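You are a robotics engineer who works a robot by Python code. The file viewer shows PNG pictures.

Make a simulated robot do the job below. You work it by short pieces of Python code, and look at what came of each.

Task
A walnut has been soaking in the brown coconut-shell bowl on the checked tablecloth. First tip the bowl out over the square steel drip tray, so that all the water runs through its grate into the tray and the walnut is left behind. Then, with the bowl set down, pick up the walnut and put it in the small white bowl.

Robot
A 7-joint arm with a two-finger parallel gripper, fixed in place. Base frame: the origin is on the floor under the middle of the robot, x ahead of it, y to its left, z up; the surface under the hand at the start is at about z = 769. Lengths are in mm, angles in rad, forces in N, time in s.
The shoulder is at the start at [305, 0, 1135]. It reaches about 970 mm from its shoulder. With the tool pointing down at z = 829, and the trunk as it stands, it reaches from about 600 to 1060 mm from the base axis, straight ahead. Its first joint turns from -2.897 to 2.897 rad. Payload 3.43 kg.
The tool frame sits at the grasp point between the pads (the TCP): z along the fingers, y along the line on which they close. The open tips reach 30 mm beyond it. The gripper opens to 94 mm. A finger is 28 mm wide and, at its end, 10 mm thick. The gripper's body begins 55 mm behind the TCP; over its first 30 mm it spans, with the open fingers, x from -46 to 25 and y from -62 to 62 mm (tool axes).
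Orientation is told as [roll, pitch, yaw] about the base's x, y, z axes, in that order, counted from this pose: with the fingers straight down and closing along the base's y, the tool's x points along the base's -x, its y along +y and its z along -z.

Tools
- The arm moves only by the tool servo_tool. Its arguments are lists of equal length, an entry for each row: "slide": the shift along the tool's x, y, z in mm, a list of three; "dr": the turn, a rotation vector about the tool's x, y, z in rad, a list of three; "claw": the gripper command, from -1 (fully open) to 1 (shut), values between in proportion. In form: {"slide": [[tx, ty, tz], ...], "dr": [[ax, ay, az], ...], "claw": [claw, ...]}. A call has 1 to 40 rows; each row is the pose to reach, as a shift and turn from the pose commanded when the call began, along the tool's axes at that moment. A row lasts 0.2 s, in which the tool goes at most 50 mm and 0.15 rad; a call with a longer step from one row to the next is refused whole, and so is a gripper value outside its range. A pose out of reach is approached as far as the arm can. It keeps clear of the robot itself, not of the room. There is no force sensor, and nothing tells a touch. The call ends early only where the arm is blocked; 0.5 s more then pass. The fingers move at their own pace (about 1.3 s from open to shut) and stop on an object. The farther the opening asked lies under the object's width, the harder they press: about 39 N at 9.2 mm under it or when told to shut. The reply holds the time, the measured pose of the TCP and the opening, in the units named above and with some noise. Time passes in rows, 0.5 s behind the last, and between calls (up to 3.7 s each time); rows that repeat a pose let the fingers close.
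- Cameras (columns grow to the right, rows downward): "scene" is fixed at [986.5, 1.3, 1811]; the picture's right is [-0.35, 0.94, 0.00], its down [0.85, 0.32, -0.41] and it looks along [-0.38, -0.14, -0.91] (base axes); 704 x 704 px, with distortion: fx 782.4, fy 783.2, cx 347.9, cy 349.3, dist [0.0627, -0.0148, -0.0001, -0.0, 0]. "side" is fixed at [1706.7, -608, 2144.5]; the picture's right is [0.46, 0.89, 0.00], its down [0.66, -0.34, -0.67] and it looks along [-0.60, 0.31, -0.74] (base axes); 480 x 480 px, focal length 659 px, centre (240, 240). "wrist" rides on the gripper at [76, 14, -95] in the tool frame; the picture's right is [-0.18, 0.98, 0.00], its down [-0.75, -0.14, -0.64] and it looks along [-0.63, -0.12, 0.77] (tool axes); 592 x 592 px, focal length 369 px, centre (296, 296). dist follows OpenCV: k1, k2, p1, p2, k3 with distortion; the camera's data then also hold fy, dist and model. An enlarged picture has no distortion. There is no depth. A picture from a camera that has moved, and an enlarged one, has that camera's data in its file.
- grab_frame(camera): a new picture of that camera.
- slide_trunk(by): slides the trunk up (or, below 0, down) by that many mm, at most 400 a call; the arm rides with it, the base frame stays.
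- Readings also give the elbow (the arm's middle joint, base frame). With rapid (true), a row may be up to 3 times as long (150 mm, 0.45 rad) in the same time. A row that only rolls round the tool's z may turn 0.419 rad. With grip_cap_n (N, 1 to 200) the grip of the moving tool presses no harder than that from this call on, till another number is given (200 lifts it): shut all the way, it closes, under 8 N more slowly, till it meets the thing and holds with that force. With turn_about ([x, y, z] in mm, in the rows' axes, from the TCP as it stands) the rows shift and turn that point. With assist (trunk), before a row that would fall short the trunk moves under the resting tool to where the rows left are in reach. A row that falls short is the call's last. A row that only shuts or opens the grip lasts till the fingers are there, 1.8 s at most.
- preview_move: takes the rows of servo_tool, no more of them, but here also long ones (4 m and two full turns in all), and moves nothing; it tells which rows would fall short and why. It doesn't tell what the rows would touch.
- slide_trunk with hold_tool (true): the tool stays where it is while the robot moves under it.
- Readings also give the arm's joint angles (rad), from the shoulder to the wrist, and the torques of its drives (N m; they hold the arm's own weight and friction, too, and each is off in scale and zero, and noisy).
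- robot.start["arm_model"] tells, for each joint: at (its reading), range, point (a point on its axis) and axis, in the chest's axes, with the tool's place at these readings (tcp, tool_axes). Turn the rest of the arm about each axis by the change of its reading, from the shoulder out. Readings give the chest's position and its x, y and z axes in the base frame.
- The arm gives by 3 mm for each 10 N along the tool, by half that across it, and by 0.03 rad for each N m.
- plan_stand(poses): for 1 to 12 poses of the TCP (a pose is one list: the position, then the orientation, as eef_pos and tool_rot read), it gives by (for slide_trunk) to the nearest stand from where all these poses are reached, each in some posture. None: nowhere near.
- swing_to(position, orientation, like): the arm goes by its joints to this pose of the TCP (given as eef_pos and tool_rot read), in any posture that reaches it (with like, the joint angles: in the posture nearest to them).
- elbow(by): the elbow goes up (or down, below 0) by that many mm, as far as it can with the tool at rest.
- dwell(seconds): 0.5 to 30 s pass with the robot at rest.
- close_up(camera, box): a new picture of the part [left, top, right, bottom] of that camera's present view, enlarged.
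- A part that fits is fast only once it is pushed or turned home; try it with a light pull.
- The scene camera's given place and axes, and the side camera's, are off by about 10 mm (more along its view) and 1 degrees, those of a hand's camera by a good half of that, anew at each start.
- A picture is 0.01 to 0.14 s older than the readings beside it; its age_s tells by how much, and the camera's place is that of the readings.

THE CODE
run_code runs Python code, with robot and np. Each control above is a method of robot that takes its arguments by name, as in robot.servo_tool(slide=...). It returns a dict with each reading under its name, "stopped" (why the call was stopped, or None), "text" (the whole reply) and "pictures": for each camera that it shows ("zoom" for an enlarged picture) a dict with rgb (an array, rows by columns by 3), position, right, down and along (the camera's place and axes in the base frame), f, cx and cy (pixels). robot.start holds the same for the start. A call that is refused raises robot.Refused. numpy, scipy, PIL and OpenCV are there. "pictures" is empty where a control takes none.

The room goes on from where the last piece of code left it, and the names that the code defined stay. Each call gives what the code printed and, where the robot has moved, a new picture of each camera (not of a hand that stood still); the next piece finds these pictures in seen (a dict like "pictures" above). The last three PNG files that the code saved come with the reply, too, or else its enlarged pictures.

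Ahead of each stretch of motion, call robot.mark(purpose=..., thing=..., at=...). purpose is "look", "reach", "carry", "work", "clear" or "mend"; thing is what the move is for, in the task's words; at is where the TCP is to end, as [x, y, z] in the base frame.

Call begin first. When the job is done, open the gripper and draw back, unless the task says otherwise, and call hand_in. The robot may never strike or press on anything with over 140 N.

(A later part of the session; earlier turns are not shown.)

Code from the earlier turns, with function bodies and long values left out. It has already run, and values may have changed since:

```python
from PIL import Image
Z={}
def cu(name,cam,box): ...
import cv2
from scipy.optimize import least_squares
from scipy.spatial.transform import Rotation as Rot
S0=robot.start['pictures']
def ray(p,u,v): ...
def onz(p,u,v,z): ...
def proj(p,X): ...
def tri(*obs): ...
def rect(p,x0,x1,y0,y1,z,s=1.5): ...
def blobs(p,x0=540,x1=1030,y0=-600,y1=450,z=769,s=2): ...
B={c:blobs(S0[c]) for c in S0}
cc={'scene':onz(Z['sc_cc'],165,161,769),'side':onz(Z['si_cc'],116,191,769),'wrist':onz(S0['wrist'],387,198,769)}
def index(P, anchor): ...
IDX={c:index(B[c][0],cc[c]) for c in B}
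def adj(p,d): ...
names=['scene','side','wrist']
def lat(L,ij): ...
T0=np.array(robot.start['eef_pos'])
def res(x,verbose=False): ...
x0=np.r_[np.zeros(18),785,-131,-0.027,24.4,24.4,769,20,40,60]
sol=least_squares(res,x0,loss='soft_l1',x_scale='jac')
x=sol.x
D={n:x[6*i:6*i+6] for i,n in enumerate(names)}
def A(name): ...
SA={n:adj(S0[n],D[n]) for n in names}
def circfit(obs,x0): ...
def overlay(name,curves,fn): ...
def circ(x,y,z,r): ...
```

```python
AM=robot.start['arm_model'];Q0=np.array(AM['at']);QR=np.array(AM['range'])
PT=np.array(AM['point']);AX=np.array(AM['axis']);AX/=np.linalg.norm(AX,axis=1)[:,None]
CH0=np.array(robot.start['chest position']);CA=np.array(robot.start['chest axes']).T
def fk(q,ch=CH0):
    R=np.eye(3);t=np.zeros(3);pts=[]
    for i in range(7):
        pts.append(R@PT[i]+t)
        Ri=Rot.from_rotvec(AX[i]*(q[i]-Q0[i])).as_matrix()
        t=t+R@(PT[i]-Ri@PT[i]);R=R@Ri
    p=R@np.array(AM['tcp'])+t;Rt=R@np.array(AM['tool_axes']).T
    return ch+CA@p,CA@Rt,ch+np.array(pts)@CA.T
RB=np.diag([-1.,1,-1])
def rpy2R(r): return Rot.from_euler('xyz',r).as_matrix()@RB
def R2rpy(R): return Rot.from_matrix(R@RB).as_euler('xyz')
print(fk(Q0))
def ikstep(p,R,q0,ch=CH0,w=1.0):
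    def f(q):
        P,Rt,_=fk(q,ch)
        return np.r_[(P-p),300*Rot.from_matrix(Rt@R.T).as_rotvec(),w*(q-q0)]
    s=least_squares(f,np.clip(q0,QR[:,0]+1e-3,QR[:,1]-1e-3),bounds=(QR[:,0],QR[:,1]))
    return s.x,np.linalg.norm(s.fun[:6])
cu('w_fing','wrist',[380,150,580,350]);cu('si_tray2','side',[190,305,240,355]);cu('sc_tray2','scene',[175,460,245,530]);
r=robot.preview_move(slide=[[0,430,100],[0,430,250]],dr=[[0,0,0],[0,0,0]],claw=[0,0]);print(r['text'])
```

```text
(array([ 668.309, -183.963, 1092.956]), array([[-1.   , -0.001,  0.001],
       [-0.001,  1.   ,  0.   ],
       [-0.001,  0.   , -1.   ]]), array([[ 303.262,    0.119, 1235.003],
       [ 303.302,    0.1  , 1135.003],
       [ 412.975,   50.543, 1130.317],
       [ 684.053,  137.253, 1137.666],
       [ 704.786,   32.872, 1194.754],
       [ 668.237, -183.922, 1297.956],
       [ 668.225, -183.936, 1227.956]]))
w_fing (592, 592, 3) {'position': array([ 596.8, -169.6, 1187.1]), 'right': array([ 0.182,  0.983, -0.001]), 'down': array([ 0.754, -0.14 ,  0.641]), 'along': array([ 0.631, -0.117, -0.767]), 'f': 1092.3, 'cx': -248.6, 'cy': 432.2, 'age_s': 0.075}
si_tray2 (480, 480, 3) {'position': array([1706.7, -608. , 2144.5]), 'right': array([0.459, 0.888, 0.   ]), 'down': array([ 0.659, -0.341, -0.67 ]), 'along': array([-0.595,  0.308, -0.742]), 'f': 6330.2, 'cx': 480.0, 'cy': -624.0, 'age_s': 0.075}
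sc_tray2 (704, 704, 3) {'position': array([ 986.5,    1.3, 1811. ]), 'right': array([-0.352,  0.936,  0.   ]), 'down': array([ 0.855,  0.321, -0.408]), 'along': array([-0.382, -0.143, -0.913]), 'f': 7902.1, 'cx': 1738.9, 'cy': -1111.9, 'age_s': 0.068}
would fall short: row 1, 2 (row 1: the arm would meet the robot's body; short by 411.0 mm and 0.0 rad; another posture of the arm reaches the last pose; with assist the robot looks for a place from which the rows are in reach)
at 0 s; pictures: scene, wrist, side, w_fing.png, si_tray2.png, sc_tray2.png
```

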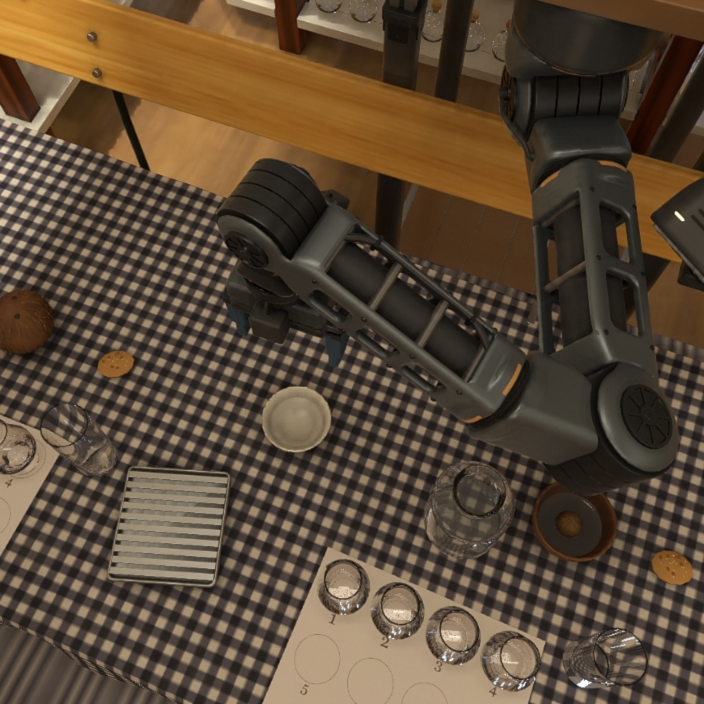

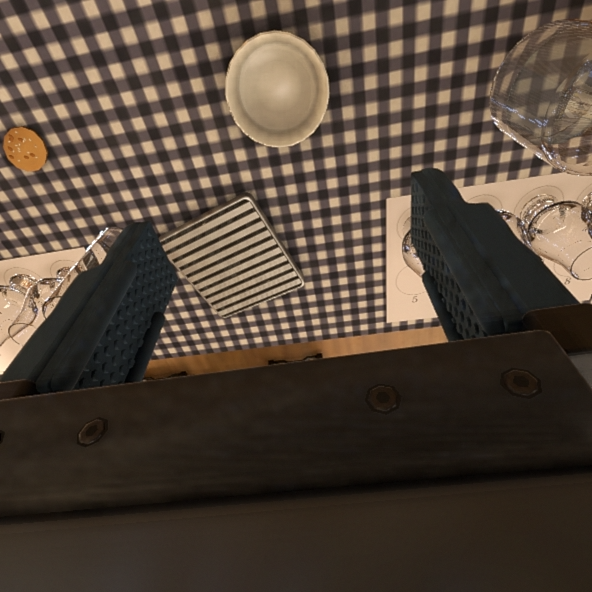

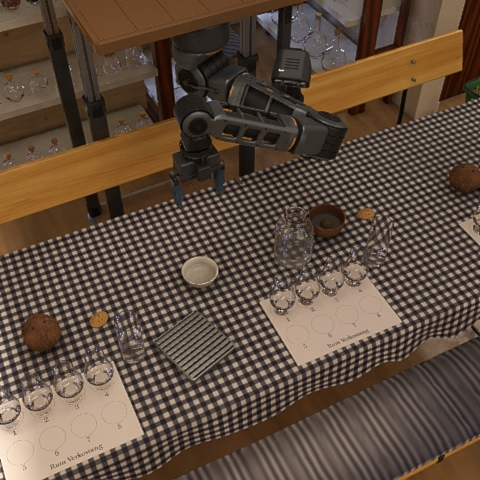

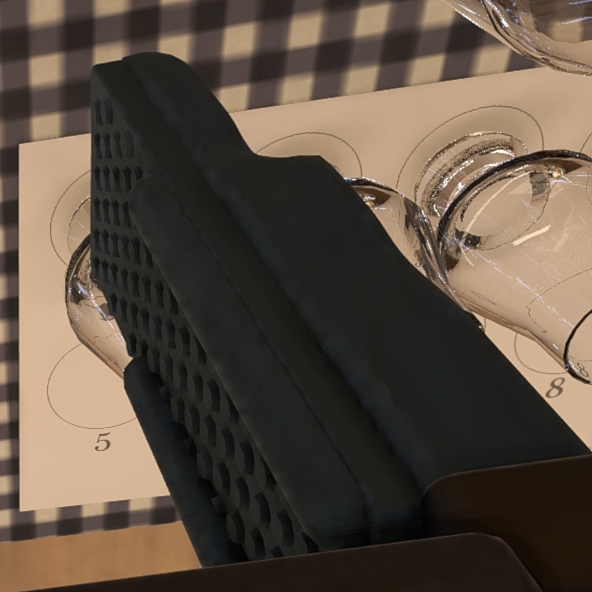

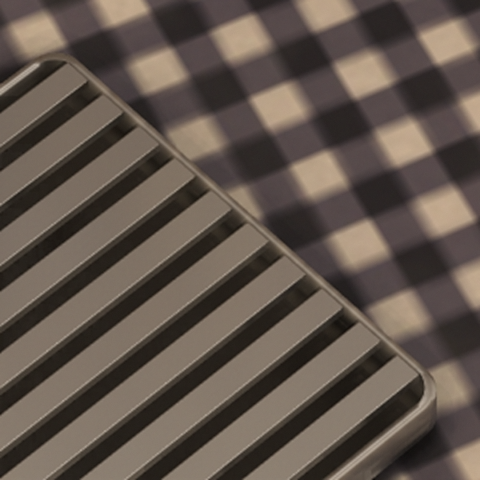

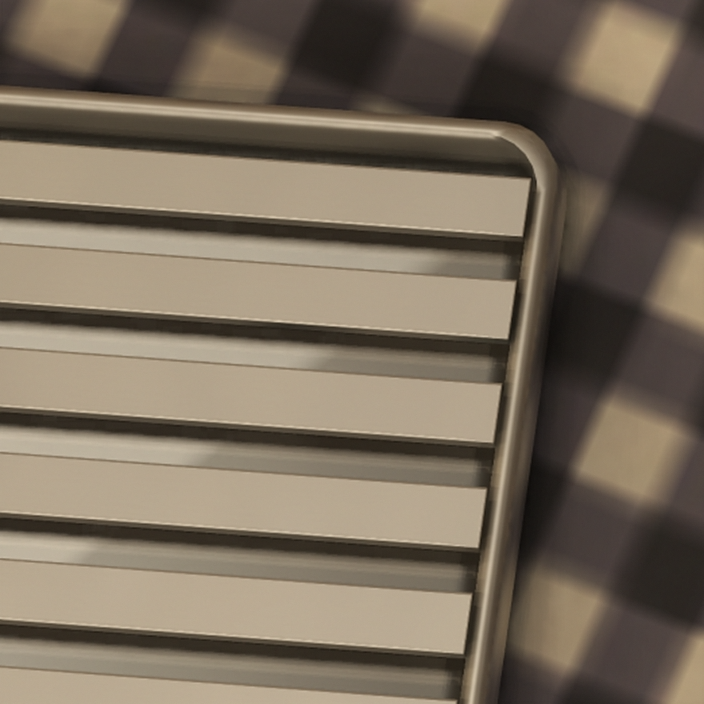

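```python
cu('si_body','side',[130,0,370,240]);cu('sc_body','scene',[404,0,704,300])
print(tri((SA['scene'],679,216),(SA['side'],289,57)))
print('bench top edge', [onz(SA['side'],u,v,z) for u,v in [(0,168),(463,30)] for z in (700,800,900)])
print('bolt',tri((SA['scene'],92,36),(SA['side'],0,170)))
print('table edge',onz(SA['scene'],100,160,769),onz(SA['scene'],480,280,769))
```

```text
si_body (480, 480, 3) {'position': array([1706.7, -608. , 2144.5]), 'right': array([0.459, 0.888, 0.   ]), 'down': array([ 0.659, -0.341, -0.67 ]), 'along': array([-0.595,  0.308, -0.742]), 'f': 1318.8, 'cx': 220.0, 'cy': 480.0, 'age_s': 0.075}
sc_body (704, 704, 3) {'position': array([ 986.5,    1.3, 1811. ]), 'right': array([-0.352,  0.936,  0.   ]), 'down': array([ 0.855,  0.321, -0.408]), 'along': array([-0.382, -0.143, -0.913]), 'f': 1859.0, 'cx': -131.9, 'cy': 819.3, 'age_s': 0.068}
(array([ 528.163,  126.802, 1271.892]), [np.float64(1.2), np.float64(1.2)])
bench top edge [array([-102.11 , -559.911,  700.   ]), array([  23.471, -563.536,  800.   ]), array([ 149.052, -567.16 ,  900.   ]), array([ -94.597, 1366.513,  700.   ]), array([  30.462, 1228.885,  800.   ]), array([ 155.52 , 1091.257,  900.   ])]
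bolt (array([ 373.816, -576.229, 1076.844]), [np.float64(3.0), np.float64(3.0)])
table edge [ 357.241 -674.845  769.   ] [346.695 -20.583 769.   ]
at 0 s; pictures: si_body.png, sc_body.png
```

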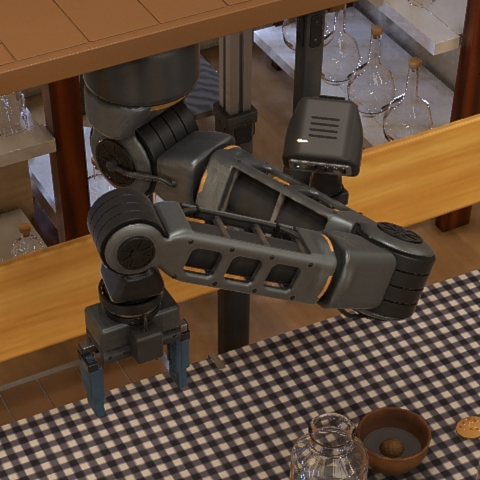

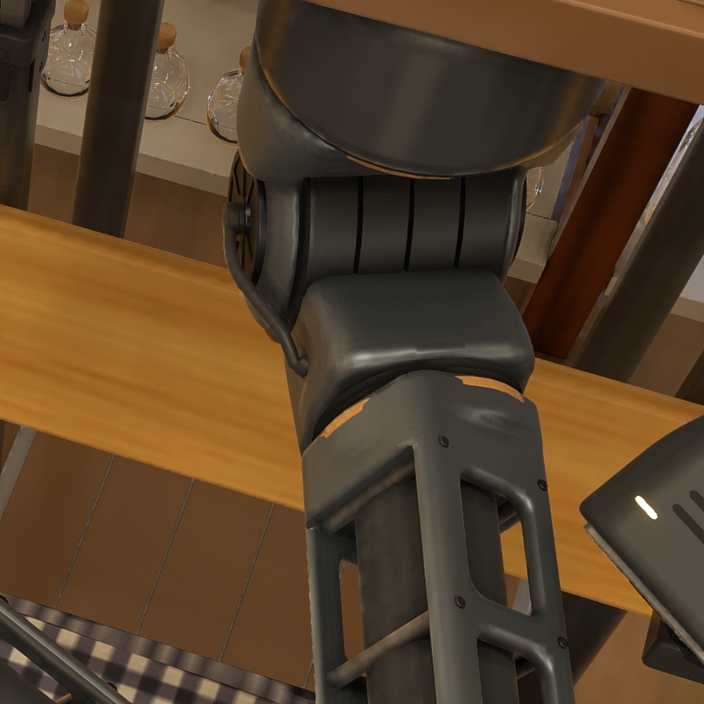

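```python
def plane(p,a,b):
    o,d1=ray(p,*a);_,d2=ray(p,*b);n=np.cross(d1,d2);return n,n@o
for nm,a,b in [('top',((140,0),(500,88)),((0,168),(463,30))),('bottom',((0,55),(500,213)),((0,222),(463,66)))]:
    n1,c1=plane(SA['scene'],*a);n2,c2=plane(SA['side'],*b)
    for y in(-400,0,400):print(nm,np.linalg.solve(np.array([n1,n2,[0,1,0]]),[c1,c2,y]))
print('head corner',tri((A('sc_body'),582,512),(A('si_body'),284,160)))
def Rtool(az,tilt):
    # tool y points outward along azimuth az; tilt>0 swings the fingers toward +az
    u=np.array([np.cos(az),np.sin(az),0]);z=np.array([0,0,-1.])*np.cos(tilt)+u*np.sin(tilt);y=u*np.cos(tilt)+np.array([0,0,1.])*np.sin(tilt)
    return np.c_[np.cross(y,z),y,z]
rng=np.random.default_rng(0)
def postures(p,R,n=60,ch=CH0):
    out=[]
    for _ in range(n):
        q0=rng.uniform(QR[:,0],QR[:,1]);q0[0]=rng.uniform(-1.2,1.8);q0[1]=rng.uniform(0.5,2.1)
        q,e=ikstep(p,R,q0,ch,w=0.05)
        if e<1: out.append(np.r_[q,fk(q,ch)[2][3]])
    out=np.array(out);return out[np.argsort(out[:,2])]
print(postures(np.array([671,246,836]),Rtool(np.pi/2,-0.1),40))
print(postures(np.array([890,-287,890]),Rtool(0.29,1.65),40))
```

```text
top [   4.755 -400.     784.59 ]
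top [-105.013    0.     695.95 ]
top [-214.781  400.     607.31 ]
bottom [ 227.449 -400.     780.459]
bottom [233.447   0.    791.551]
bottom [239.445 400.    802.644]
head corner (array([ 453.145,  126.9  , 1162.755]), [np.float64(1.4), np.float64(1.4)])
[[  -0.109    2.164   -2.498    2.046    1.954   -0.663    1.636  649.975   61.744 1334.488]
 [  -0.109    2.164   -2.498    2.046    1.954   -0.663    1.636  649.975   61.744 1334.488]
 [   0.106    1.972   -2.197    2.046    1.727   -0.951    1.746  684.276   -8.169 1271.254]
 [   0.116    1.958   -2.181    2.047    1.716   -0.968    1.749  685.766  -11.84  1266.732]
 [   0.172    1.874   -2.089    2.046   -1.489    1.078   -1.378  693.497  -33.03  1237.101]
 [   0.182    1.857   -2.071    2.046   -1.501    1.1     -1.376  694.737  -36.989 1230.8  ]
 [   0.218    1.788   -2.006    2.047    1.596   -1.186    1.77   698.451  -51.095 1205.782]
 [   0.265    1.675   -1.91     2.046   -1.612    1.32    -1.372  700.927  -69.242 1164.326]
 [   0.279    1.633   -1.876    2.046   -1.636    1.369   -1.375  700.795  -74.632 1148.708]
 [   0.295    1.578   -1.833    2.046   -1.667    1.433   -1.38   699.794  -80.639 1127.992]
 [   1.587   -0.916   -1.815    2.047   -1.145   -2.007   -0.326  346.461  324.646  897.129]
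 [   0.304    1.542   -1.807    2.047   -1.687    1.473   -1.385  698.666  -83.845 1114.637]
 [   0.329    1.411   -1.711    2.047    1.381   -1.62     1.734  691.43   -91.308 1065.895]
 [   0.331    1.399   -1.702    2.047    1.374   -1.633    1.732  690.505  -91.661 1061.323]
 [   0.343    1.252   -1.597    2.047    1.287   -1.792    1.693  676.522  -91.363 1008.05 ]
 [   0.343    1.238   -1.587    2.047    1.278   -1.807    1.688  674.894  -90.903 1003.041]
 [   0.331    1.045   -1.44     2.047    1.144   -2.007    1.608  648.019  -77.158  937.571]
 [   0.331    1.045   -1.44     2.047    1.144   -2.007    1.608  648.019  -77.158  937.571]
 [   0.331    1.045   -1.44     2.047   -1.998    2.007   -1.533  647.952  -77.057  937.414]
 [  -1.554    0.915    1.327    2.047    1.998    2.007    2.816  346.561  324.599  896.999]
 [  -1.554    0.916    1.327    2.047   -1.144   -2.007   -0.326  346.47   324.711  897.135]
 [  -1.554    0.916    1.327    2.047   -1.144   -2.007   -0.326  346.47   324.711  897.135]
 [  -1.554    0.916    1.327    2.047   -1.144   -2.007   -0.326  346.47   324.711  897.135]
 [  -1.577    1.005    1.406    2.047    1.931    1.914    2.774  339.727  343.808  924.393]
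 [  -1.593    1.309    1.638    2.047   -1.397   -1.588   -0.458  333.532  389.331 1028.199]
 [  -2.811   -1.045    1.702    2.046   -1.998    2.007   -1.533  647.886  -77.049  937.4  ]
 [  -1.473    1.785    2.003    2.047    1.469    1.043    2.664  377.327  391.873 1204.648]
 [  -1.441    1.846    2.061    2.047    1.425    0.968    2.675  387.966  385.09  1226.812]
 [  -1.374    1.951    2.172    2.047    1.337    0.835    2.708  409.306  368.841 1263.861]
 [  -1.188    2.135    2.44     2.046    1.085    0.577    2.857  459.533  321.374 1325.206]
 [  -1.144    2.164    2.498    2.046   -2.125   -0.532   -0.236  469.798  310.456 1334.399]
 [  -1.144    2.164    2.498    2.046    1.017    0.532    2.906  469.822  310.446 1334.394]]
[[   1.152    1.73    -2.566    1.612   -1.388   -1.066   -1.546  486.638 -359.278 1166.802]
 [   1.155    1.729   -2.562    1.612   -1.391   -1.063   -1.546  485.858 -359.725 1166.227]
 [   1.312    1.597   -2.326    1.612    1.569    0.835    1.57   434.11  -382.536 1118.906]
 [   1.476    1.36    -2.029    1.612    1.221    0.519    1.659  375.135 -385.206 1034.182]
 [   1.54     1.208   -1.87     1.612    0.867    0.36     1.876  352.342 -371.111  981.428]
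 [   1.55     1.176   -1.839    1.612    0.765    0.333    1.95   348.883 -366.967  970.769]
 [   1.559    1.145   -1.807    1.612   -2.489   -0.31    -1.105  345.872 -362.499  960.364]
 [   1.559    1.142   -1.805    1.612   -2.499   -0.308   -1.098  345.649 -362.125  959.537]
 [   1.565    1.119   -1.782    1.612    0.549    0.293    2.119  343.731 -358.581  951.967]
 [   1.568    1.108   -1.77     1.612    0.5      0.287    2.158  342.87  -356.783  948.3  ]
 [   1.587    0.992   -1.654    1.612   -0.073    0.258    2.636  337.042 -335.949  912.018]
 [   1.591    0.916   -1.575    1.612    2.7     -0.28    -0.199  336.118 -320.206  889.814]
 [   1.589    0.859   -1.513    1.612    2.469   -0.314   -0.014  336.906 -307.261  873.87 ]
 [   1.58     0.796   -1.438    1.612   -0.879    0.363   -3.002  339.313 -291.766  856.959]
 [   1.58     0.793   -1.435    1.612   -0.887    0.366   -2.996  339.454 -291.066  856.245]
 [   1.548    0.689   -1.297    1.612    2.01    -0.467    0.301  347.023 -263.313  830.877]
 [   1.355    0.483   -0.886    1.612   -1.459    0.714   -2.714  377.582 -197.764  789.861]
 [   1.255    0.437   -0.727    1.612   -1.527    0.786   -2.706  389.135 -179.06   782.406]
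 [   1.017    0.377   -0.388    1.612    1.51    -0.91     0.434  411.694 -147.098  773.93 ]
 [   0.775    0.357   -0.067    1.612    1.432   -1.009    0.422  431.861 -122.293  771.296]
 [   0.695    0.357    0.038    1.612    1.408   -1.04     0.416  438.545 -114.69   771.242]
 [   0.682    0.357    0.055    1.612   -1.738    1.044   -2.726  439.681 -113.481  771.286]
 [   0.681    0.357    0.057    1.612    1.404   -1.045    0.415  439.766 -113.33   771.271]
 [   0.423    0.379    0.399    1.612   -1.817    1.148   -2.751  463.437  -88.732  774.095]
 [   0.293    0.405    0.58     1.612    1.278   -1.209    0.373  477.947  -75.017  777.73 ]
 [   0.292    0.406    0.582    1.612    1.277   -1.21     0.373  478.081  -74.895  777.77 ]
 [   0.191    0.438    0.731    1.612    1.233   -1.265    0.353  491.869  -62.865  782.491]
 [   0.184    0.44     0.741    1.612   -1.912    1.269   -2.79   492.964  -62.005  782.926]
 [  -0.003    0.553    1.06     1.612    1.107   -1.416    0.288  531.223  -33.282  802.253]
 [  -0.033    0.584    1.122    1.612    1.077   -1.451    0.27   540.506  -27.314  808.25 ]
 [  -0.138    0.835    1.485    1.612    0.826   -1.687    0.102  606.597    2.988  867.076]
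 [  -0.14     0.855    1.508    1.612    0.805   -1.704    0.086  611.347    4.21   872.567]
 [  -1.552   -0.951    1.53     1.612    2.862   -0.267   -0.333  336.263 -327.552  899.818]
 [  -0.112    1.135    1.798    1.612    0.475   -1.892   -0.171  666.78     3.029  957.091]
 [  -0.102    1.172    1.834    1.612    0.426   -1.91    -0.211  672.446    0.329  969.142]
 [  -1.597   -0.682    1.856    1.612   -1.146    0.475   -2.832  347.802 -261.068  829.114]
 [   0.021    1.447    2.128    1.612    0.005   -1.983   -0.563  699.735  -41.223 1064.956]
 [   0.2      1.658    2.425    1.612   -0.385   -1.924   -0.889  694.044 -105.048 1140.88 ]
 [   0.296    1.73     2.566    1.612    2.602    1.864    2.126  682.488 -137.68  1166.681]]
at 0 s; pictures: none, as the robot has not moved
```

```python
CUR={'p':np.array(robot.start['eef_pos']),'R':rpy2R(robot.start['tool_rot'])}
def rows(poses):
    p0,R0=CUR['p'],CUR['R']
    return dict(slide=[(R0.T@(np.array(p)-p0)).round(2).tolist() for p,R,c in poses],dr=[Rot.from_matrix(R0.T@R).as_rotvec().round(4).tolist() for p,R,c in poses],claw=[float(c) for p,R,c in poses])
def prev(poses):
    t=robot.preview_move(**rows(poses))['text'];print(t);return t
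Rd=Rtool(np.pi/2,0)
for dz in (0,100,240):
    print('dz',dz)
    prev([([672,-184,990-dz],Rd,0),([672,-100,990-dz],Rd,0),([672,0,990-dz],Rd,0),([672,100,990-dz],Rd,0),([672,246,990-dz],Rd,0),([672,246,836-dz],Rd,0)])
print(robot.plan_stand(poses=[[671,246,836,*R2rpy(Rtool(np.pi/2,-0.1))],[671,246,1000,*R2rpy(Rtool(np.pi/2,-0.1))],[890,-287,890,*R2rpy(Rtool(0.29,1.65))]])['text'])
cu('si_head','side',[250,0,350,130]);
```

```text
dz 0
would fall short: row 3, 4, 5, 6 (row 3: the arm would meet the robot's body; short by 87.0 mm and 0.0 rad; another posture of the arm reaches the last pose; with assist the robot looks for a place from which the rows are in reach)
dz 100
would fall short: row 3, 4, 5, 6 (row 3: the arm would meet the robot's body; short by 102.0 mm and 0.0 rad; another posture of the arm reaches the last pose; with assist the robot looks for a place from which the rows are in reach)
dz 240
would fall short: row 2, 3, 4, 5, 6 (row 2: the arm would meet the robot's body; short by 11.0 mm and 0.0 rad; another posture of the arm reaches the last pose; with assist the robot looks for a place from which the rows are in reach)
by: 0.0
si_head (480, 480, 3) {'position': array([1706.7, -608. , 2144.5]), 'right': array([0.459, 0.888, 0.   ]), 'down': array([ 0.659, -0.341, -0.67 ]), 'along': array([-0.595,  0.308, -0.742]), 'f': 2434.7, 'cx': 18.5, 'cy': 886.2, 'age_s': 0.075}
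at 0 s; pictures: scene, wrist, side, si_head.png
```

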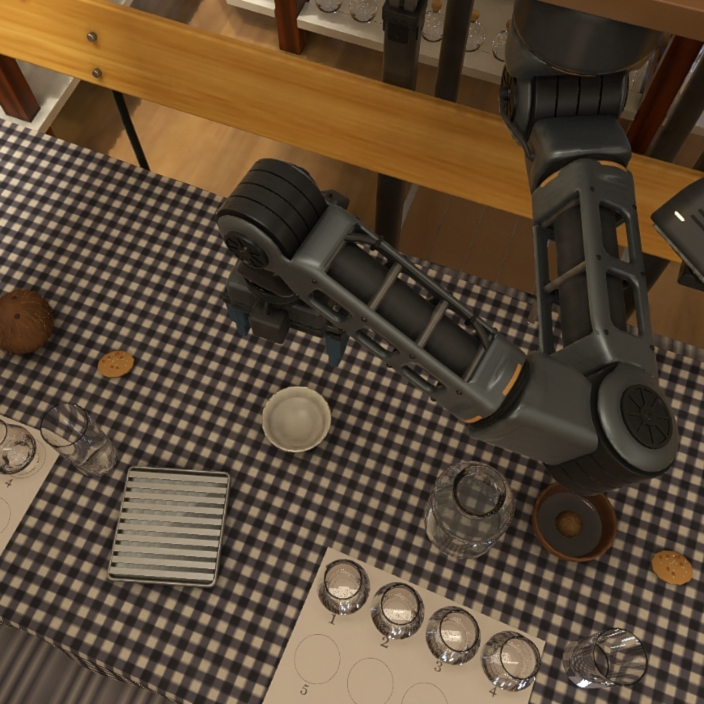

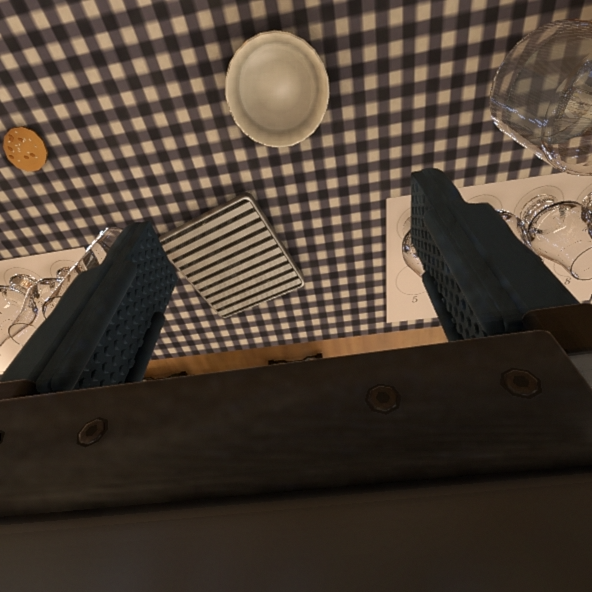

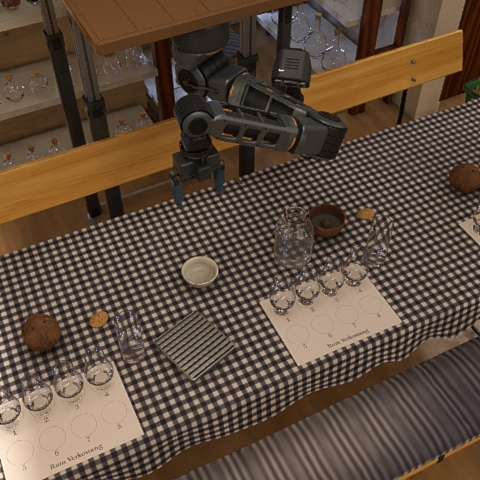

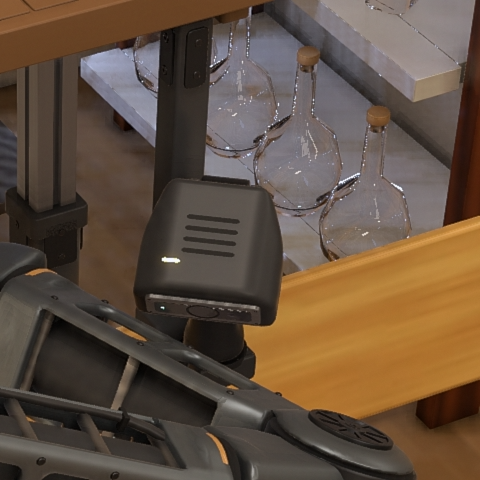

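```python
from scipy.optimize import minimize
OBS={'carafe':(712,65,53,930),'tall':(824,260,34,910),'left':(812,-434,34,910),'t1':(858,-50,34,882),'t2':(859,22,34,882),'t3':(860,93,34,882),'t4':(862,165,34,882),'white':(667,-193,49,802),'coco':(670,-610,48,860)}
def spheres(q,ch=CH0):
    p,R,P=fk(q,ch);S=[]
    for t in np.linspace(0.3,1,5):S.append((*(P[1]+(P[3]-P[1])*t),62))
    S.append((*P[3],80))
    for t in np.linspace(0,1,6):S.append((*(P[4]+(P[5]-P[4])*t),58))
    for v,r in [((0,0,-135),50),((0,30,-85),45),((0,-30,-85),45),((76,14,-100),30),((0,0,0),30)]:S.append((*(p+R@np.array(v)),r))
    return np.array(S)
def clear(S,det=False):
    o={}
    for k,(x,y,r,h) in OBS.items():
        dr=np.maximum(np.hypot(S[:,0]-x,S[:,1]-y)-r,0);dz=np.maximum(S[:,2]-h,0)
        o[k]=(np.hypot(dr,dz)-S[:,3]).min()
    o['table']=(S[:,2]-769-S[:,3]).min()
    return o if det else min(o.values())
def hop(qa,qb,n=15):
    Q=[qa+(qb-qa)*t for t in np.linspace(0,1,n)];F=[fk(q) for q in Q];P=np.array([f[0] for f in F])
    d=P[-1]-P[0];t=np.clip((P-P[0])@d/(d@d),0,1);dev=np.linalg.norm(P-P[0]-t[:,None]*d,axis=1).max()
    sink=min(P[0,2],P[-1,2])-P[:,2].min()
    return dict(dev=dev,sink=sink,len=np.linalg.norm(np.diff(P,axis=0),axis=1).sum(),rot=sum(Rot.from_matrix(F[i][1].T@F[i+1][1]).magnitude() for i in range(n-1)),clr=min(clear(spheres(q)) for q in Q),wz=max(f[2][5][2] for f in F),P=P,E=np.array([f[2][3] for f in F]))
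for tgt in ([671,246,1000],[700,246,1090],[800,246,1090],[900,200,1100]):
    for q3 in(-1.2,-1.5,-1.9):
        q,e=ikstep(np.array(tgt),Rd,np.array([0.2,1.6,q3,2,1.4,-1.6,1.5]),w=0.3);h=hop(Q0,q)
        print(tgt,q,round(e,1),{k:round(v,1) for k,v in h.items() if np.isscalar(v)})
```

```text
[671, 246, 1000] [ 0.357  1.54  -1.357  2.099  1.653 -1.77   1.747] 0.0 {'dev': np.float64(486.0), 'sink': np.float64(0.0), 'len': np.float64(1309.9), 'rot': 4.3, 'clr': np.float64(119.7), 'wz': np.float64(1490.8)}
[671, 246, 1000] [ 0.372  1.616 -1.411  2.099  1.691 -1.686  1.739] 0.0 {'dev': np.float64(508.4), 'sink': np.float64(0.0), 'len': np.float64(1365.9), 'rot': 4.5, 'clr': np.float64(119.7), 'wz': np.float64(1499.3)}
[671, 246, 1000] [ 0.384  1.714 -1.479  2.099  1.741 -1.577  1.723] 0.0 {'dev': np.float64(536.7), 'sink': np.float64(0.0), 'len': np.float64(1438.2), 'rot': 4.8, 'clr': np.float64(119.7), 'wz': np.float64(1509.6)}
[700, 246, 1090] [ 0.332  1.656 -1.215  1.947  1.789 -1.866  1.664] 0.0 {'dev': np.float64(458.3), 'sink': np.float64(0.0), 'len': np.float64(1227.1), 'rot': 4.1, 'clr': np.float64(129.1), 'wz': np.float64(1516.3)}
[700, 246, 1090] [ 0.355  1.726 -1.271  1.947  1.831 -1.787  1.644] 0.0 {'dev': np.float64(478.2), 'sink': np.float64(0.0), 'len': np.float64(1279.3), 'rot': 4.3, 'clr': np.float64(129.1), 'wz': np.float64(1524.5)}
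[700, 246, 1090] [ 0.381  1.817 -1.342  1.947  1.886 -1.686  1.614] 0.0 {'dev': np.float64(502.9), 'sink': np.float64(0.0), 'len': np.float64(1346.4), 'rot': 4.5, 'clr': np.float64(129.1), 'wz': np.float64(1534.2)}
[800, 246, 1090] [ 0.284  1.635 -1.23   1.639  1.663 -1.906  1.382] 0.0 {'dev': np.float64(434.4), 'sink': np.float64(0.0), 'len': np.float64(1170.7), 'rot': 3.6, 'clr': np.float64(129.1), 'wz': np.float64(1529.1)}
[800, 246, 1090] [ 0.306  1.706 -1.305  1.639  1.729 -1.824  1.371] 0.0 {'dev': np.float64(456.5), 'sink': np.float64(0.0), 'len': np.float64(1228.6), 'rot': 3.8, 'clr': np.float64(129.1), 'wz': np.float64(1539.0)}
[800, 246, 1090] [ 0.328  1.801 -1.403  1.639  1.815 -1.718  1.349] 0.0 {'dev': np.float64(484.5), 'sink': np.float64(0.0), 'len': np.float64(1305.4), 'rot': 4.1, 'clr': np.float64(129.1), 'wz': np.float64(1550.7)}
[900, 200, 1100] [ 0.272  1.659 -1.235  1.305  1.57  -1.918  1.048] 0.0 {'dev': np.float64(404.1), 'sink': np.float64(0.0), 'len': np.float64(1111.0), 'rot': 3.3, 'clr': np.float64(129.1), 'wz': np.float64(1541.4)}
[900, 200, 1100] [ 0.29   1.721 -1.324  1.305  1.655 -1.846  1.045] 0.0 {'dev': np.float64(424.9), 'sink': np.float64(0.0), 'len': np.float64(1167.6), 'rot': 3.5, 'clr': np.float64(129.1), 'wz': np.float64(1551.1)}
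[900, 200, 1100] [ 0.307  1.806 -1.445  1.305  1.768 -1.751  1.031] 0.0 {'dev': np.float64(453.5), 'sink': np.float64(0.0), 'len': np.float64(1245.5), 'rot': 3.7, 'clr': np.float64(129.1), 'wz': np.float64(1562.7)}
at 0 s; pictures: none, as the robot has not moved
```

```python
import time
PRE=np.array([671,250,985.]);RPRE=Rtool(np.pi/2,0)
def cost(x,show=False):
    qv,qe=x[:7],x[7:]
    h1=hop(Q0,qv,7);h2=hop(qv,qe,7);p,R,P=fk(qe)
    c=h1['len']+h2['len']+120*(h1['rot']+h2['rot'])
    c+=3*np.linalg.norm(p-PRE)**2/10+3e3*Rot.from_matrix(R.T@RPRE).magnitude()**2*10
    for h in(h1,h2):c+=0.3*max(0,90-h['clr'])**2+0.3*max(0,h['dev']-150)**2+0.3*max(0,h['sink']-25)**2
    c+=0.05*max(0,1120-P[3][2])**2
    if show:
        for h in(h1,h2):print({k:round(float(v),1) for k,v in h.items() if np.isscalar(v)});print(np.c_[h['P'],h['E']].round(0))
        print(qv,R2rpy(fk(qv)[1]),qe,p)
    return c
qe,_=ikstep(PRE,RPRE,np.array([0.3,1.55,-1.4,2.1,1.65,-1.75,1.7]),w=0.3)
t=time.time()
bnd=[(a+0.06,b-0.06) for a,b in QR];bnd[0]=(-0.4,2)
s=minimize(cost,np.r_[[0,1.25,0,1.2,0,-1.9,0],qe],bounds=bnd*2,method='SLSQP',options=dict(maxiter=60))
print(time.time()-t,cost(s.x,True));XS=s.x
```

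```text
{'dev': 150.8, 'sink': 0.0, 'len': 529.0, 'rot': 1.8, 'clr': 89.1, 'wz': 1418.6}
[[ 668. -184. 1093.  684.  137. 1138.]
 [ 753. -237. 1162.  697.   93. 1127.]
 [ 830. -251. 1239.  705.   48. 1116.]
 [ 897. -227. 1295.  707.    3. 1104.]
 [ 951. -180. 1310.  704.  -40. 1091.]
 [ 986. -130. 1284.  695.  -83. 1076.]
 [ 997.  -91. 1229.  682. -123. 1061.]]
{'dev': 150.8, 'sink': 0.0, 'len': 634.1, 'rot': 0.9, 'clr': 109.7, 'wz': 1392.7}
[[ 997.  -91. 1229.  682. -123. 1061.]
 [ 973.    5. 1254.  686. -117. 1073.]
 [ 935.  101. 1246.  689. -112. 1083.]
 [ 883.  183. 1206.  691. -107. 1092.]
 [ 820.  239. 1141.  693. -103. 1099.]
 [ 749.  262. 1064.  694. -101. 1105.]
 [ 673.  249.  987.  695. -100. 1111.]]
[ 0.317  1.289 -0.019  1.393  0.704 -1.947  0.059] [ 0.448 -0.759 -0.025] [ 0.347  1.489 -1.358  2.097  1.605 -1.796  1.745] [672.774 248.933 986.661]
12.508846759796143 1498.0860712958004
at 0 s; pictures: none, as the robot has not moved
```

```python
from scipy.interpolate import CubicSpline
def arc(vx,vy,vz,pitch,n=24):
    K=np.array([[*CUR['p'],0],[vx,vy,vz,pitch],[*PRE,0]])
    cs=CubicSpline([0,0.5,1],K)
    return [(k[:3],rpy2R([0,-k[3],0]),0) for k in cs(np.linspace(0,1,n+1)[1:])]
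for v in [(900,0,1100,0.5),(980,0,1100,0.5),(1040,0,1100,0.5),(980,0,1150,0.9),(1050,0,1150,0.9),(1100,0,1150,0.9),(900,0,1200,1.2),(1000,0,1200,1.2),(1000,0,1050,0.0),(1040,0,1020,0.0)]:
    print(v,end=' ');prev(arc(*v))
```

```text
(900, 0, 1100, 0.5) would fall short: row 2, 3, 4, 5, 6, 7, 8, 9, 10, 11, 12, 13, 14, 15, 16, 17, 18, 19, 20, 21, 22, 23, 24 (row 2: the arm would meet the robot's body; short by 17.0 mm and 0.035 rad; another posture of the arm reaches the last pose; with assist the robot looks for a place from which the rows are in reach)
(980, 0, 1100, 0.5) would fall short: row 18, 19, 20, 21, 22, 23, 24 (row 18: the arm would meet the robot's body; short by 19.0 mm and 0.017 rad; another posture of the arm reaches the last pose; with assist the robot looks for a place from which the rows are in reach)
(1040, 0, 1100, 0.5) would fall short: row 19, 20, 21, 22, 23, 24 (row 19: the arm would meet the robot's body; short by 18.0 mm and 0.017 rad; another posture of the arm reaches the last pose; with assist the robot looks for a place from which the rows are in reach)
(980, 0, 1150, 0.9) would fall short: row 2, 3, 4, 5, 6, 7, 8, 9, 10, 11, 12, 13, 14, 15, 16, 17, 18, 19, 20, 21, 22, 23, 24 (row 2: the arm would meet the robot's body; short by 42.0 mm and 0.122 rad; another posture of the arm reaches the last pose; with assist the robot looks for a place from which the rows are in reach)
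(1050, 0, 1150, 0.9) would fall short: row 20, 21, 22, 23, 24 (row 20: the arm would meet the robot's body; short by 32.0 mm and 0.07 rad; another posture of the arm reaches the last pose; with assist the robot looks for a place from which the rows are in reach)
(1100, 0, 1150, 0.9) would fall short: row 20, 21, 22, 23, 24 (row 20: the arm would meet the robot's body; short by 9.0 mm and 0.017 rad; another posture of the arm reaches the last pose; with assist the robot looks for a place from which the rows are in reach)
(900, 0, 1200, 1.2) would fall short: row 1, 2, 3, 4, 5, 6, 7, 8, 9, 10, 11, 12, 13, 14, 15, 16, 17, 18, 19, 20, 21, 22, 23, 24 (row 1: the arm would meet the robot's body; short by 6.0 mm and 0.017 rad; another posture of the arm reaches the last pose; with assist the robot looks for a place from which the rows are in reach)
(1000, 0, 1200, 1.2) would fall short: row 1, 2, 3, 4, 5, 6, 7, 8, 9, 10, 11, 12, 13, 14, 15, 16, 17, 18, 19, 20, 21, 22, 23, 24 (row 1: the arm would meet the robot's body; short by 5.0 mm and 0.017 rad; another posture of the arm reaches the last pose; with assist the robot looks for a place from which the rows are in reach)
(1000, 0, 1050, 0.0) would fall short: row 14, 16, 17, 18, 19, 20, 21, 22, 23, 24 (row 14: the arm would meet the robot's body; short by 21.0 mm and 0.0 rad; another posture of the arm reaches the last pose; with assist the robot looks for a place from which the rows are in reach)
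(1040, 0, 1020, 0.0) would fall short: row 16, 18, 19, 20, 21, 22, 23, 24 (row 16: the arm would meet the robot's body; short by 24.0 mm and 0.0 rad; another posture of the arm reaches the last pose; with assist the robot looks for a place from which the rows are in reach)
at 0 s; pictures: scene, wrist, side
```

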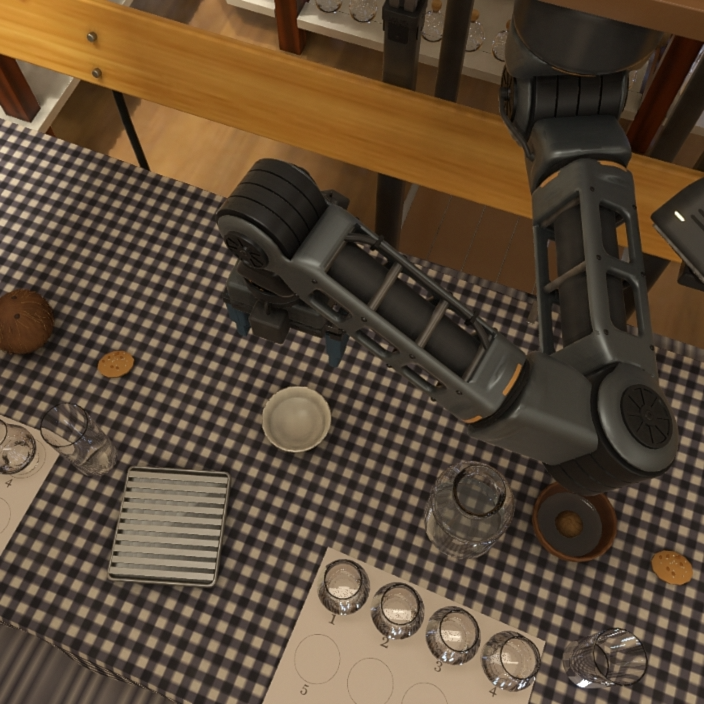

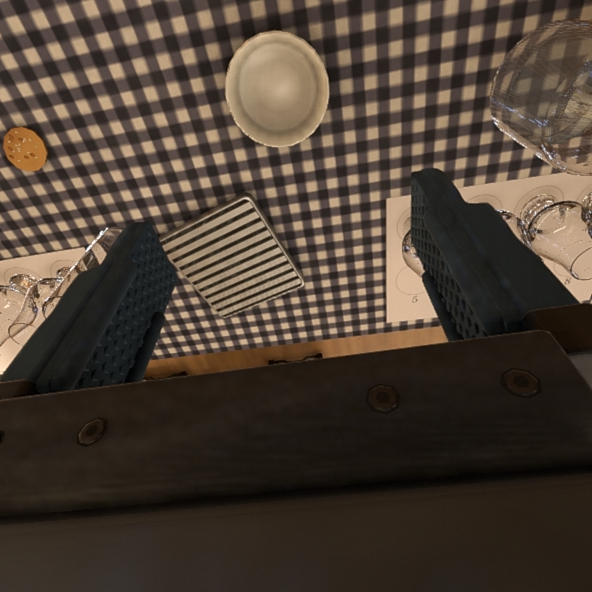

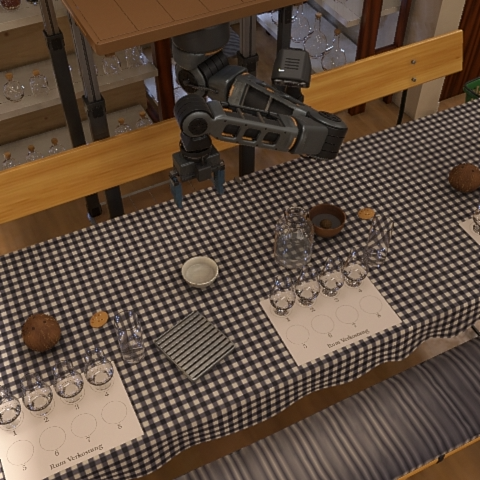

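```python
def simpath(poses,q,show=1,sub=3):
    out=[];pp,Rp,_=fk(q)
    for k,(p,R,c) in enumerate(poses):
        rv=Rot.from_matrix(Rp.T@R).as_rotvec();qo=q
        for t in np.linspace(0,1,sub+1)[1:]:
            q,e=ikstep(pp+(np.array(p)-pp)*t,Rp@Rot.from_rotvec(rv*t).as_matrix(),q,w=1.0)
        pp,Rp=np.array(p),R
        if show and k%show==0:
            cl=clear(spheres(q)[:-1],True);m=min(cl,key=cl.get)
            print(k,np.round(p),q.round(2),'dq %.2f e %.1f'%(np.abs(q-qo).max(),e),fk(q)[2][3].round(),m,round(cl[m]))
        out.append(q)
    return out
GR=dict(r=51.0,h=9.0,al=-0.1)
def hold(C,az,th):
    # TCP pose for the bowl's rim centre C, grip azimuth az and tilt th
    u=np.array([np.cos(az),np.sin(az),0]);up=np.array([0,0,1.])
    ur=u*np.cos(th)+up*np.sin(th);n=-u*np.sin(th)+up*np.cos(th)
    return np.array(C)+GR['r']*ur+GR['h']*n,Rtool(az,th+GR['al'])
TC=np.array([858.8,-295.7,783.]);BC=np.array([671.3,195.9,826.])
for az in (0.29,0.0,-0.5):
    print('az',az)
    u=np.array([np.cos(az),np.sin(az),0])
    PC=TC+u*25+[0,0,62]
    path=[(*hold(BC+[0,0,z],np.pi/2,0),0) for z in (100,50,0,80,190)]
    path+=[(*hold((BC+[0,0,190])*(1-t)+(PC+[0,0,170])*t,np.pi/2*(1-t)+az*t,0),0) for t in np.linspace(0,1,6)[1:]]
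    path+=[(*hold(PC+[0,0,z],az,0),0) for z in(80,0)]
    path+=[(*hold(PC,az,th),0) for th in np.arange(0.15,1.95,0.15)]
    simpath(path,XS[7:],1);
```

```text
az 0.29
0 [671. 247. 935.] [ 0.32  1.46 -1.48  2.08  1.53 -1.81  1.75] dq 0.12 e 0.0 [ 696.  -88. 1093.] carafe 101
1 [671. 247. 885.] [ 0.33  1.39 -1.57  2.07  1.43 -1.76  1.74] dq 0.10 e 0.0 [ 691.  -91. 1064.] carafe 75
2 [671. 247. 835.] [ 0.34  1.33 -1.66  2.04  1.33 -1.7   1.72] dq 0.10 e 0.0 [ 685.  -92. 1037.] carafe 43
3 [671. 247. 915.] [ 0.32  1.43 -1.51  2.08  1.49 -1.78  1.75] dq 0.16 e 0.0 [ 694.  -89. 1082.] carafe 89
4 [ 671.  247. 1025.] [ 0.3   1.58 -1.32  2.04  1.71 -1.89  1.77] dq 0.22 e 0.0 [ 699.  -81. 1148.] carafe 157
5 [ 727.  148. 1025.] [ 0.54  1.56 -1.31  2.03  1.7  -1.91  1.76] dq 0.24 e 0.0 [ 668. -174. 1140.] carafe 138
6 [ 781.   47. 1025.] [ 0.73  1.55 -1.31  1.92  1.65 -1.93  1.71] dq 0.20 e 0.0 [ 628. -242. 1136.] carafe 135
7 [ 834.  -58. 1024.] [ 0.86  1.55 -1.31  1.73  1.6  -1.93  1.64] dq 0.19 e 0.0 [ 594. -281. 1137.] carafe 168
8 [ 884. -165. 1024.] [ 0.91  1.57 -1.33  1.43  1.53 -1.91  1.55] dq 0.29 e 0.0 [ 581. -294. 1144.] t1 192
9 [ 932. -274. 1024.] [ 0.85  1.61 -1.36  0.98  1.47 -1.87  1.41] dq 0.45 e 0.0 [ 599. -276. 1160.] left 206
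10 [ 932. -274.  934.] [ 0.87  1.49 -1.41  1.02  1.41 -1.76  1.42] dq 0.12 e 0.0 [ 593. -281. 1110.] left 141
11 [ 932. -274.  854.] [ 0.86  1.39 -1.46  0.99  1.35 -1.66  1.41] dq 0.10 e 0.0 [ 592. -275. 1069.] left 107
12 [ 930. -275.  862.] [ 0.96  1.37 -1.43  1.16  1.33 -1.57  1.45] dq 0.16 e 0.0 [ 562. -302. 1059.] left 97
13 [ 927. -275.  869.] [ 1.05  1.33 -1.39  1.29  1.3  -1.47  1.48] dq 0.14 e 0.0 [ 531. -322. 1045.] left 88
14 [ 923. -277.  875.] [ 1.14  1.28 -1.36  1.41  1.27 -1.37  1.49] dq 0.12 e 0.0 [ 501. -336. 1027.] left 78
15 [ 918. -278.  881.] [ 1.22  1.22 -1.34  1.51  1.24 -1.27  1.49] dq 0.10 e 0.0 [ 471. -345. 1005.] left 69
16 [ 913. -280.  886.] [ 1.29  1.15 -1.31  1.59  1.21 -1.16  1.47] dq 0.10 e 0.0 [ 443. -347.  980.] left 60
17 [ 906. -282.  891.] [ 1.36  1.07 -1.3   1.65  1.19 -1.06  1.42] dq 0.11 e 0.0 [ 416. -343.  952.] left 53
18 [ 900. -284.  894.] [ 1.42  0.99 -1.28  1.7   1.19 -0.95  1.35] dq 0.11 e 0.0 [ 392. -333.  924.] left 47
19 [ 892. -286.  896.] [ 1.48  0.9  -1.27  1.73  1.23 -0.84  1.24] dq 0.11 e 0.0 [ 371. -318.  895.] left 44
20 [ 885. -288.  897.] [ 1.52  0.81 -1.26  1.74  1.31 -0.74  1.09] dq 0.15 e 0.0 [ 355. -299.  867.] table 18
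21 [ 878. -290.  897.] [ 1.56  0.72 -1.23  1.73  1.45 -0.66  0.88] dq 0.21 e 0.0 [ 344. -275.  841.] table -8
22 [ 870. -292.  895.] [ 1.56  0.61 -1.17  1.7   1.64 -0.64  0.61] dq 0.27 e 0.0 [ 342. -243.  814.] table -35
23 [ 863. -294.  893.] [ 1.52  0.5  -1.06  1.65  1.85 -0.67  0.33] dq 0.28 e 0.0 [ 347. -210.  792.] table -57
az 0.0
0 [671. 247. 935.] [ 0.32  1.46 -1.48  2.08  1.53 -1.81  1.75] dq 0.12 e 0.0 [ 696.  -88. 1093.] carafe 101
1 [671. 247. 885.] [ 0.33  1.39 -1.57  2.07  1.43 -1.76  1.74] dq 0.10 e 0.0 [ 691.  -91. 1064.] carafe 75
2 [671. 247. 835.] [ 0.34  1.33 -1.66  2.04  1.33 -1.7   1.72] dq 0.10 e 0.0 [ 685.  -92. 1037.] carafe 43
3 [671. 247. 915.] [ 0.32  1.43 -1.51  2.08  1.49 -1.78  1.75] dq 0.16 e 0.0 [ 694.  -89. 1082.] carafe 89
4 [ 671.  247. 1025.] [ 0.3   1.58 -1.32  2.04  1.71 -1.89  1.77] dq 0.22 e 0.0 [ 699.  -81. 1148.] carafe 157
5 [ 730.  146. 1025.] [ 0.54  1.56 -1.31  2.02  1.7  -1.91  1.81] dq 0.25 e 0.0 [ 668. -176. 1141.] carafe 138
6 [ 786.   41. 1025.] [ 0.74  1.55 -1.31  1.9   1.66 -1.92  1.8 ] dq 0.20 e 0.0 [ 626. -244. 1137.] carafe 137
7 [ 840.  -69. 1024.] [ 0.87  1.55 -1.32  1.69  1.6  -1.92  1.77] dq 0.21 e 0.0 [ 592. -283. 1138.] carafe 173
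8 [ 890. -182. 1024.] [ 0.91  1.58 -1.33  1.37  1.54 -1.91  1.72] dq 0.31 e 0.0 [ 580. -295. 1146.] t1 202
9 [ 935. -296. 1024.] [ 0.83  1.62 -1.36  0.87  1.48 -1.86  1.61] dq 0.50 e 0.0 [ 603. -271. 1163.] left 199
10 [ 935. -296.  934.] [ 0.85  1.5  -1.41  0.92  1.42 -1.76  1.63] dq 0.12 e 0.0 [ 597. -277. 1113.] left 132
11 [ 935. -296.  854.] [ 0.84  1.4  -1.45  0.89  1.37 -1.65  1.61] dq 0.10 e 0.0 [ 597. -271. 1072.] left 96
12 [ 933. -296.  862.] [ 0.96  1.38 -1.43  1.1   1.33 -1.55  1.69] dq 0.21 e 0.0 [ 563. -302. 1063.] left 89
13 [ 930. -296.  869.] [ 1.06  1.35 -1.41  1.27  1.27 -1.45  1.75] dq 0.17 e 0.0 [ 531. -324. 1052.] left 82
14 [ 926. -296.  875.] [ 1.14  1.31 -1.4   1.41  1.2  -1.35  1.8 ] dq 0.14 e 0.0 [ 500. -339. 1036.] left 76
15 [ 921. -296.  881.] [ 1.23  1.26 -1.39  1.53  1.12 -1.24  1.84] dq 0.12 e 0.0 [ 470. -349. 1017.] left 70
16 [ 915. -296.  886.] [ 1.3   1.2  -1.39  1.64  1.03 -1.14  1.86] dq 0.11 e 0.0 [ 441. -354.  995.] left 65
17 [ 908. -296.  891.] [ 1.37  1.12 -1.39  1.73  0.93 -1.03  1.87] dq 0.11 e 0.0 [ 413. -352.  968.] left 62
18 [ 901. -296.  894.] [ 1.44  1.04 -1.39  1.79  0.84 -0.91  1.86] dq 0.12 e 0.0 [ 386. -344.  938.] left 60
19 [ 894. -296.  896.] [ 1.51  0.95 -1.4   1.84  0.75 -0.78  1.83] dq 0.13 e 0.0 [ 363. -329.  907.] table 58
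20 [ 886. -296.  897.] [ 1.57  0.86 -1.42  1.86  0.7  -0.64  1.78] dq 0.15 e 0.0 [ 342. -310.  878.] table 29
21 [ 878. -296.  897.] [ 1.63  0.79 -1.45  1.86  0.67 -0.46  1.72] dq 0.17 e 0.0 [ 325. -291.  855.] table 6
22 [ 871. -296.  895.] [ 1.68  0.74 -1.5   1.84  0.67 -0.27  1.66] dq 0.20 e 0.0 [ 312. -278.  841.] table -8
23 [ 863. -296.  893.] [ 1.72  0.73 -1.57  1.8   0.67 -0.04  1.64] dq 0.22 e 0.0 [ 303. -271.  834.] table -15
az -0.5
0 [671. 247. 935.] [ 0.32  1.46 -1.48  2.08  1.53 -1.81  1.75] dq 0.12 e 0.0 [ 696.  -88. 1093.] carafe 101
1 [671. 247. 885.] [ 0.33  1.39 -1.57  2.07  1.43 -1.76  1.74] dq 0.10 e 0.0 [ 691.  -91. 1064.] carafe 75
2 [671. 247. 835.] [ 0.34  1.33 -1.66  2.04  1.33 -1.7   1.72] dq 0.10 e 0.0 [ 685.  -92. 1037.] carafe 43
3 [671. 247. 915.] [ 0.32  1.43 -1.51  2.08  1.49 -1.78  1.75] dq 0.16 e 0.0 [ 694.  -89. 1082.] carafe 89
4 [ 671.  247. 1025.] [ 0.3   1.58 -1.32  2.04  1.71 -1.89  1.77] dq 0.22 e 0.0 [ 699.  -81. 1148.] carafe 157
5 [ 734.  142. 1025.] [ 0.55  1.56 -1.31  2.    1.7  -1.9   1.89] dq 0.26 e 0.0 [ 666. -179. 1141.] carafe 137
6 [ 793.   29. 1025.] [ 0.76  1.55 -1.31  1.87  1.67 -1.91  1.96] dq 0.21 e 0.0 [ 621. -250. 1138.] carafe 140
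7 [ 845.  -90. 1024.] [ 0.89  1.56 -1.32  1.65  1.62 -1.91  2.01] dq 0.23 e 0.0 [ 585. -290. 1139.] t1 179
8 [ 890. -211. 1024.] [ 0.94  1.58 -1.33  1.32  1.56 -1.89  2.04] dq 0.33 e 0.0 [ 572. -303. 1147.] t1 217
9 [ 925. -332. 1024.] [ 0.86  1.62 -1.36  0.79  1.5  -1.85  2.01] dq 0.53 e 0.0 [ 595. -278. 1165.] left 186
10 [ 925. -332.  934.] [ 0.88  1.5  -1.4   0.84  1.45 -1.74  2.03] dq 0.12 e 0.0 [ 589. -285. 1115.] left 114
11 [ 925. -332.  854.] [ 0.87  1.41 -1.44  0.81  1.4  -1.64  2.  ] dq 0.10 e 0.0 [ 590. -279. 1074.] left 72
12 [ 924. -331.  862.] [ 0.98  1.39 -1.45  1.05  1.33 -1.55  2.13] dq 0.25 e 0.0 [ 556. -309. 1068.] left 71
13 [ 921. -330.  869.] [ 1.07  1.38 -1.46  1.25  1.23 -1.46  2.23] dq 0.19 e 0.0 [ 527. -330. 1063.] left 71
14 [ 918. -328.  875.] [ 1.15  1.36 -1.48  1.41  1.11 -1.37  2.33] dq 0.16 e 0.0 [ 500. -344. 1055.] left 71
15 [ 913. -325.  881.] [ 1.22  1.34 -1.5   1.55  0.97 -1.3   2.43] dq 0.14 e 0.0 [ 476. -355. 1046.] left 72
16 [ 908. -323.  886.] [ 1.28  1.31 -1.52  1.67  0.8  -1.24  2.52] dq 0.17 e 0.0 [ 454. -361. 1032.] left 74
17 [ 902. -320.  891.] [ 1.33  1.26 -1.54  1.77  0.61 -1.19  2.6 ] dq 0.19 e 0.0 [ 433. -364. 1014.] left 77
18 [ 896. -316.  894.] [ 1.38  1.21 -1.57  1.85  0.4  -1.15  2.67] dq 0.21 e 0.0 [ 414. -362.  991.] left 81
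19 [ 890. -313.  896.] [ 1.42  1.14 -1.6   1.91  0.18 -1.11  2.73] dq 0.22 e 0.0 [ 395. -355.  964.] left 85
20 [ 883. -309.  897.] [ 1.47  1.05 -1.63  1.95 -0.05 -1.05  2.79] dq 0.23 e 0.0 [ 377. -343.  934.] table 81
21 [ 876. -305.  897.] [ 1.52  0.96 -1.66  1.95 -0.29 -0.97  2.84] dq 0.24 e 0.0 [ 360. -326.  902.] table 53
22 [ 869. -301.  895.] [ 1.56  0.86 -1.69  1.94 -0.55 -0.88  2.92] dq 0.26 e 0.0 [ 345. -303.  870.] table 21
23 [ 863. -298.  893.] [ 1.61  0.71 -1.66  1.9  -0.83 -0.74  3.  ] dq 0.29 e 0.0 [ 333. -262.  828.] table -21
at 0 s; pictures: none, as the robot has not moved
```

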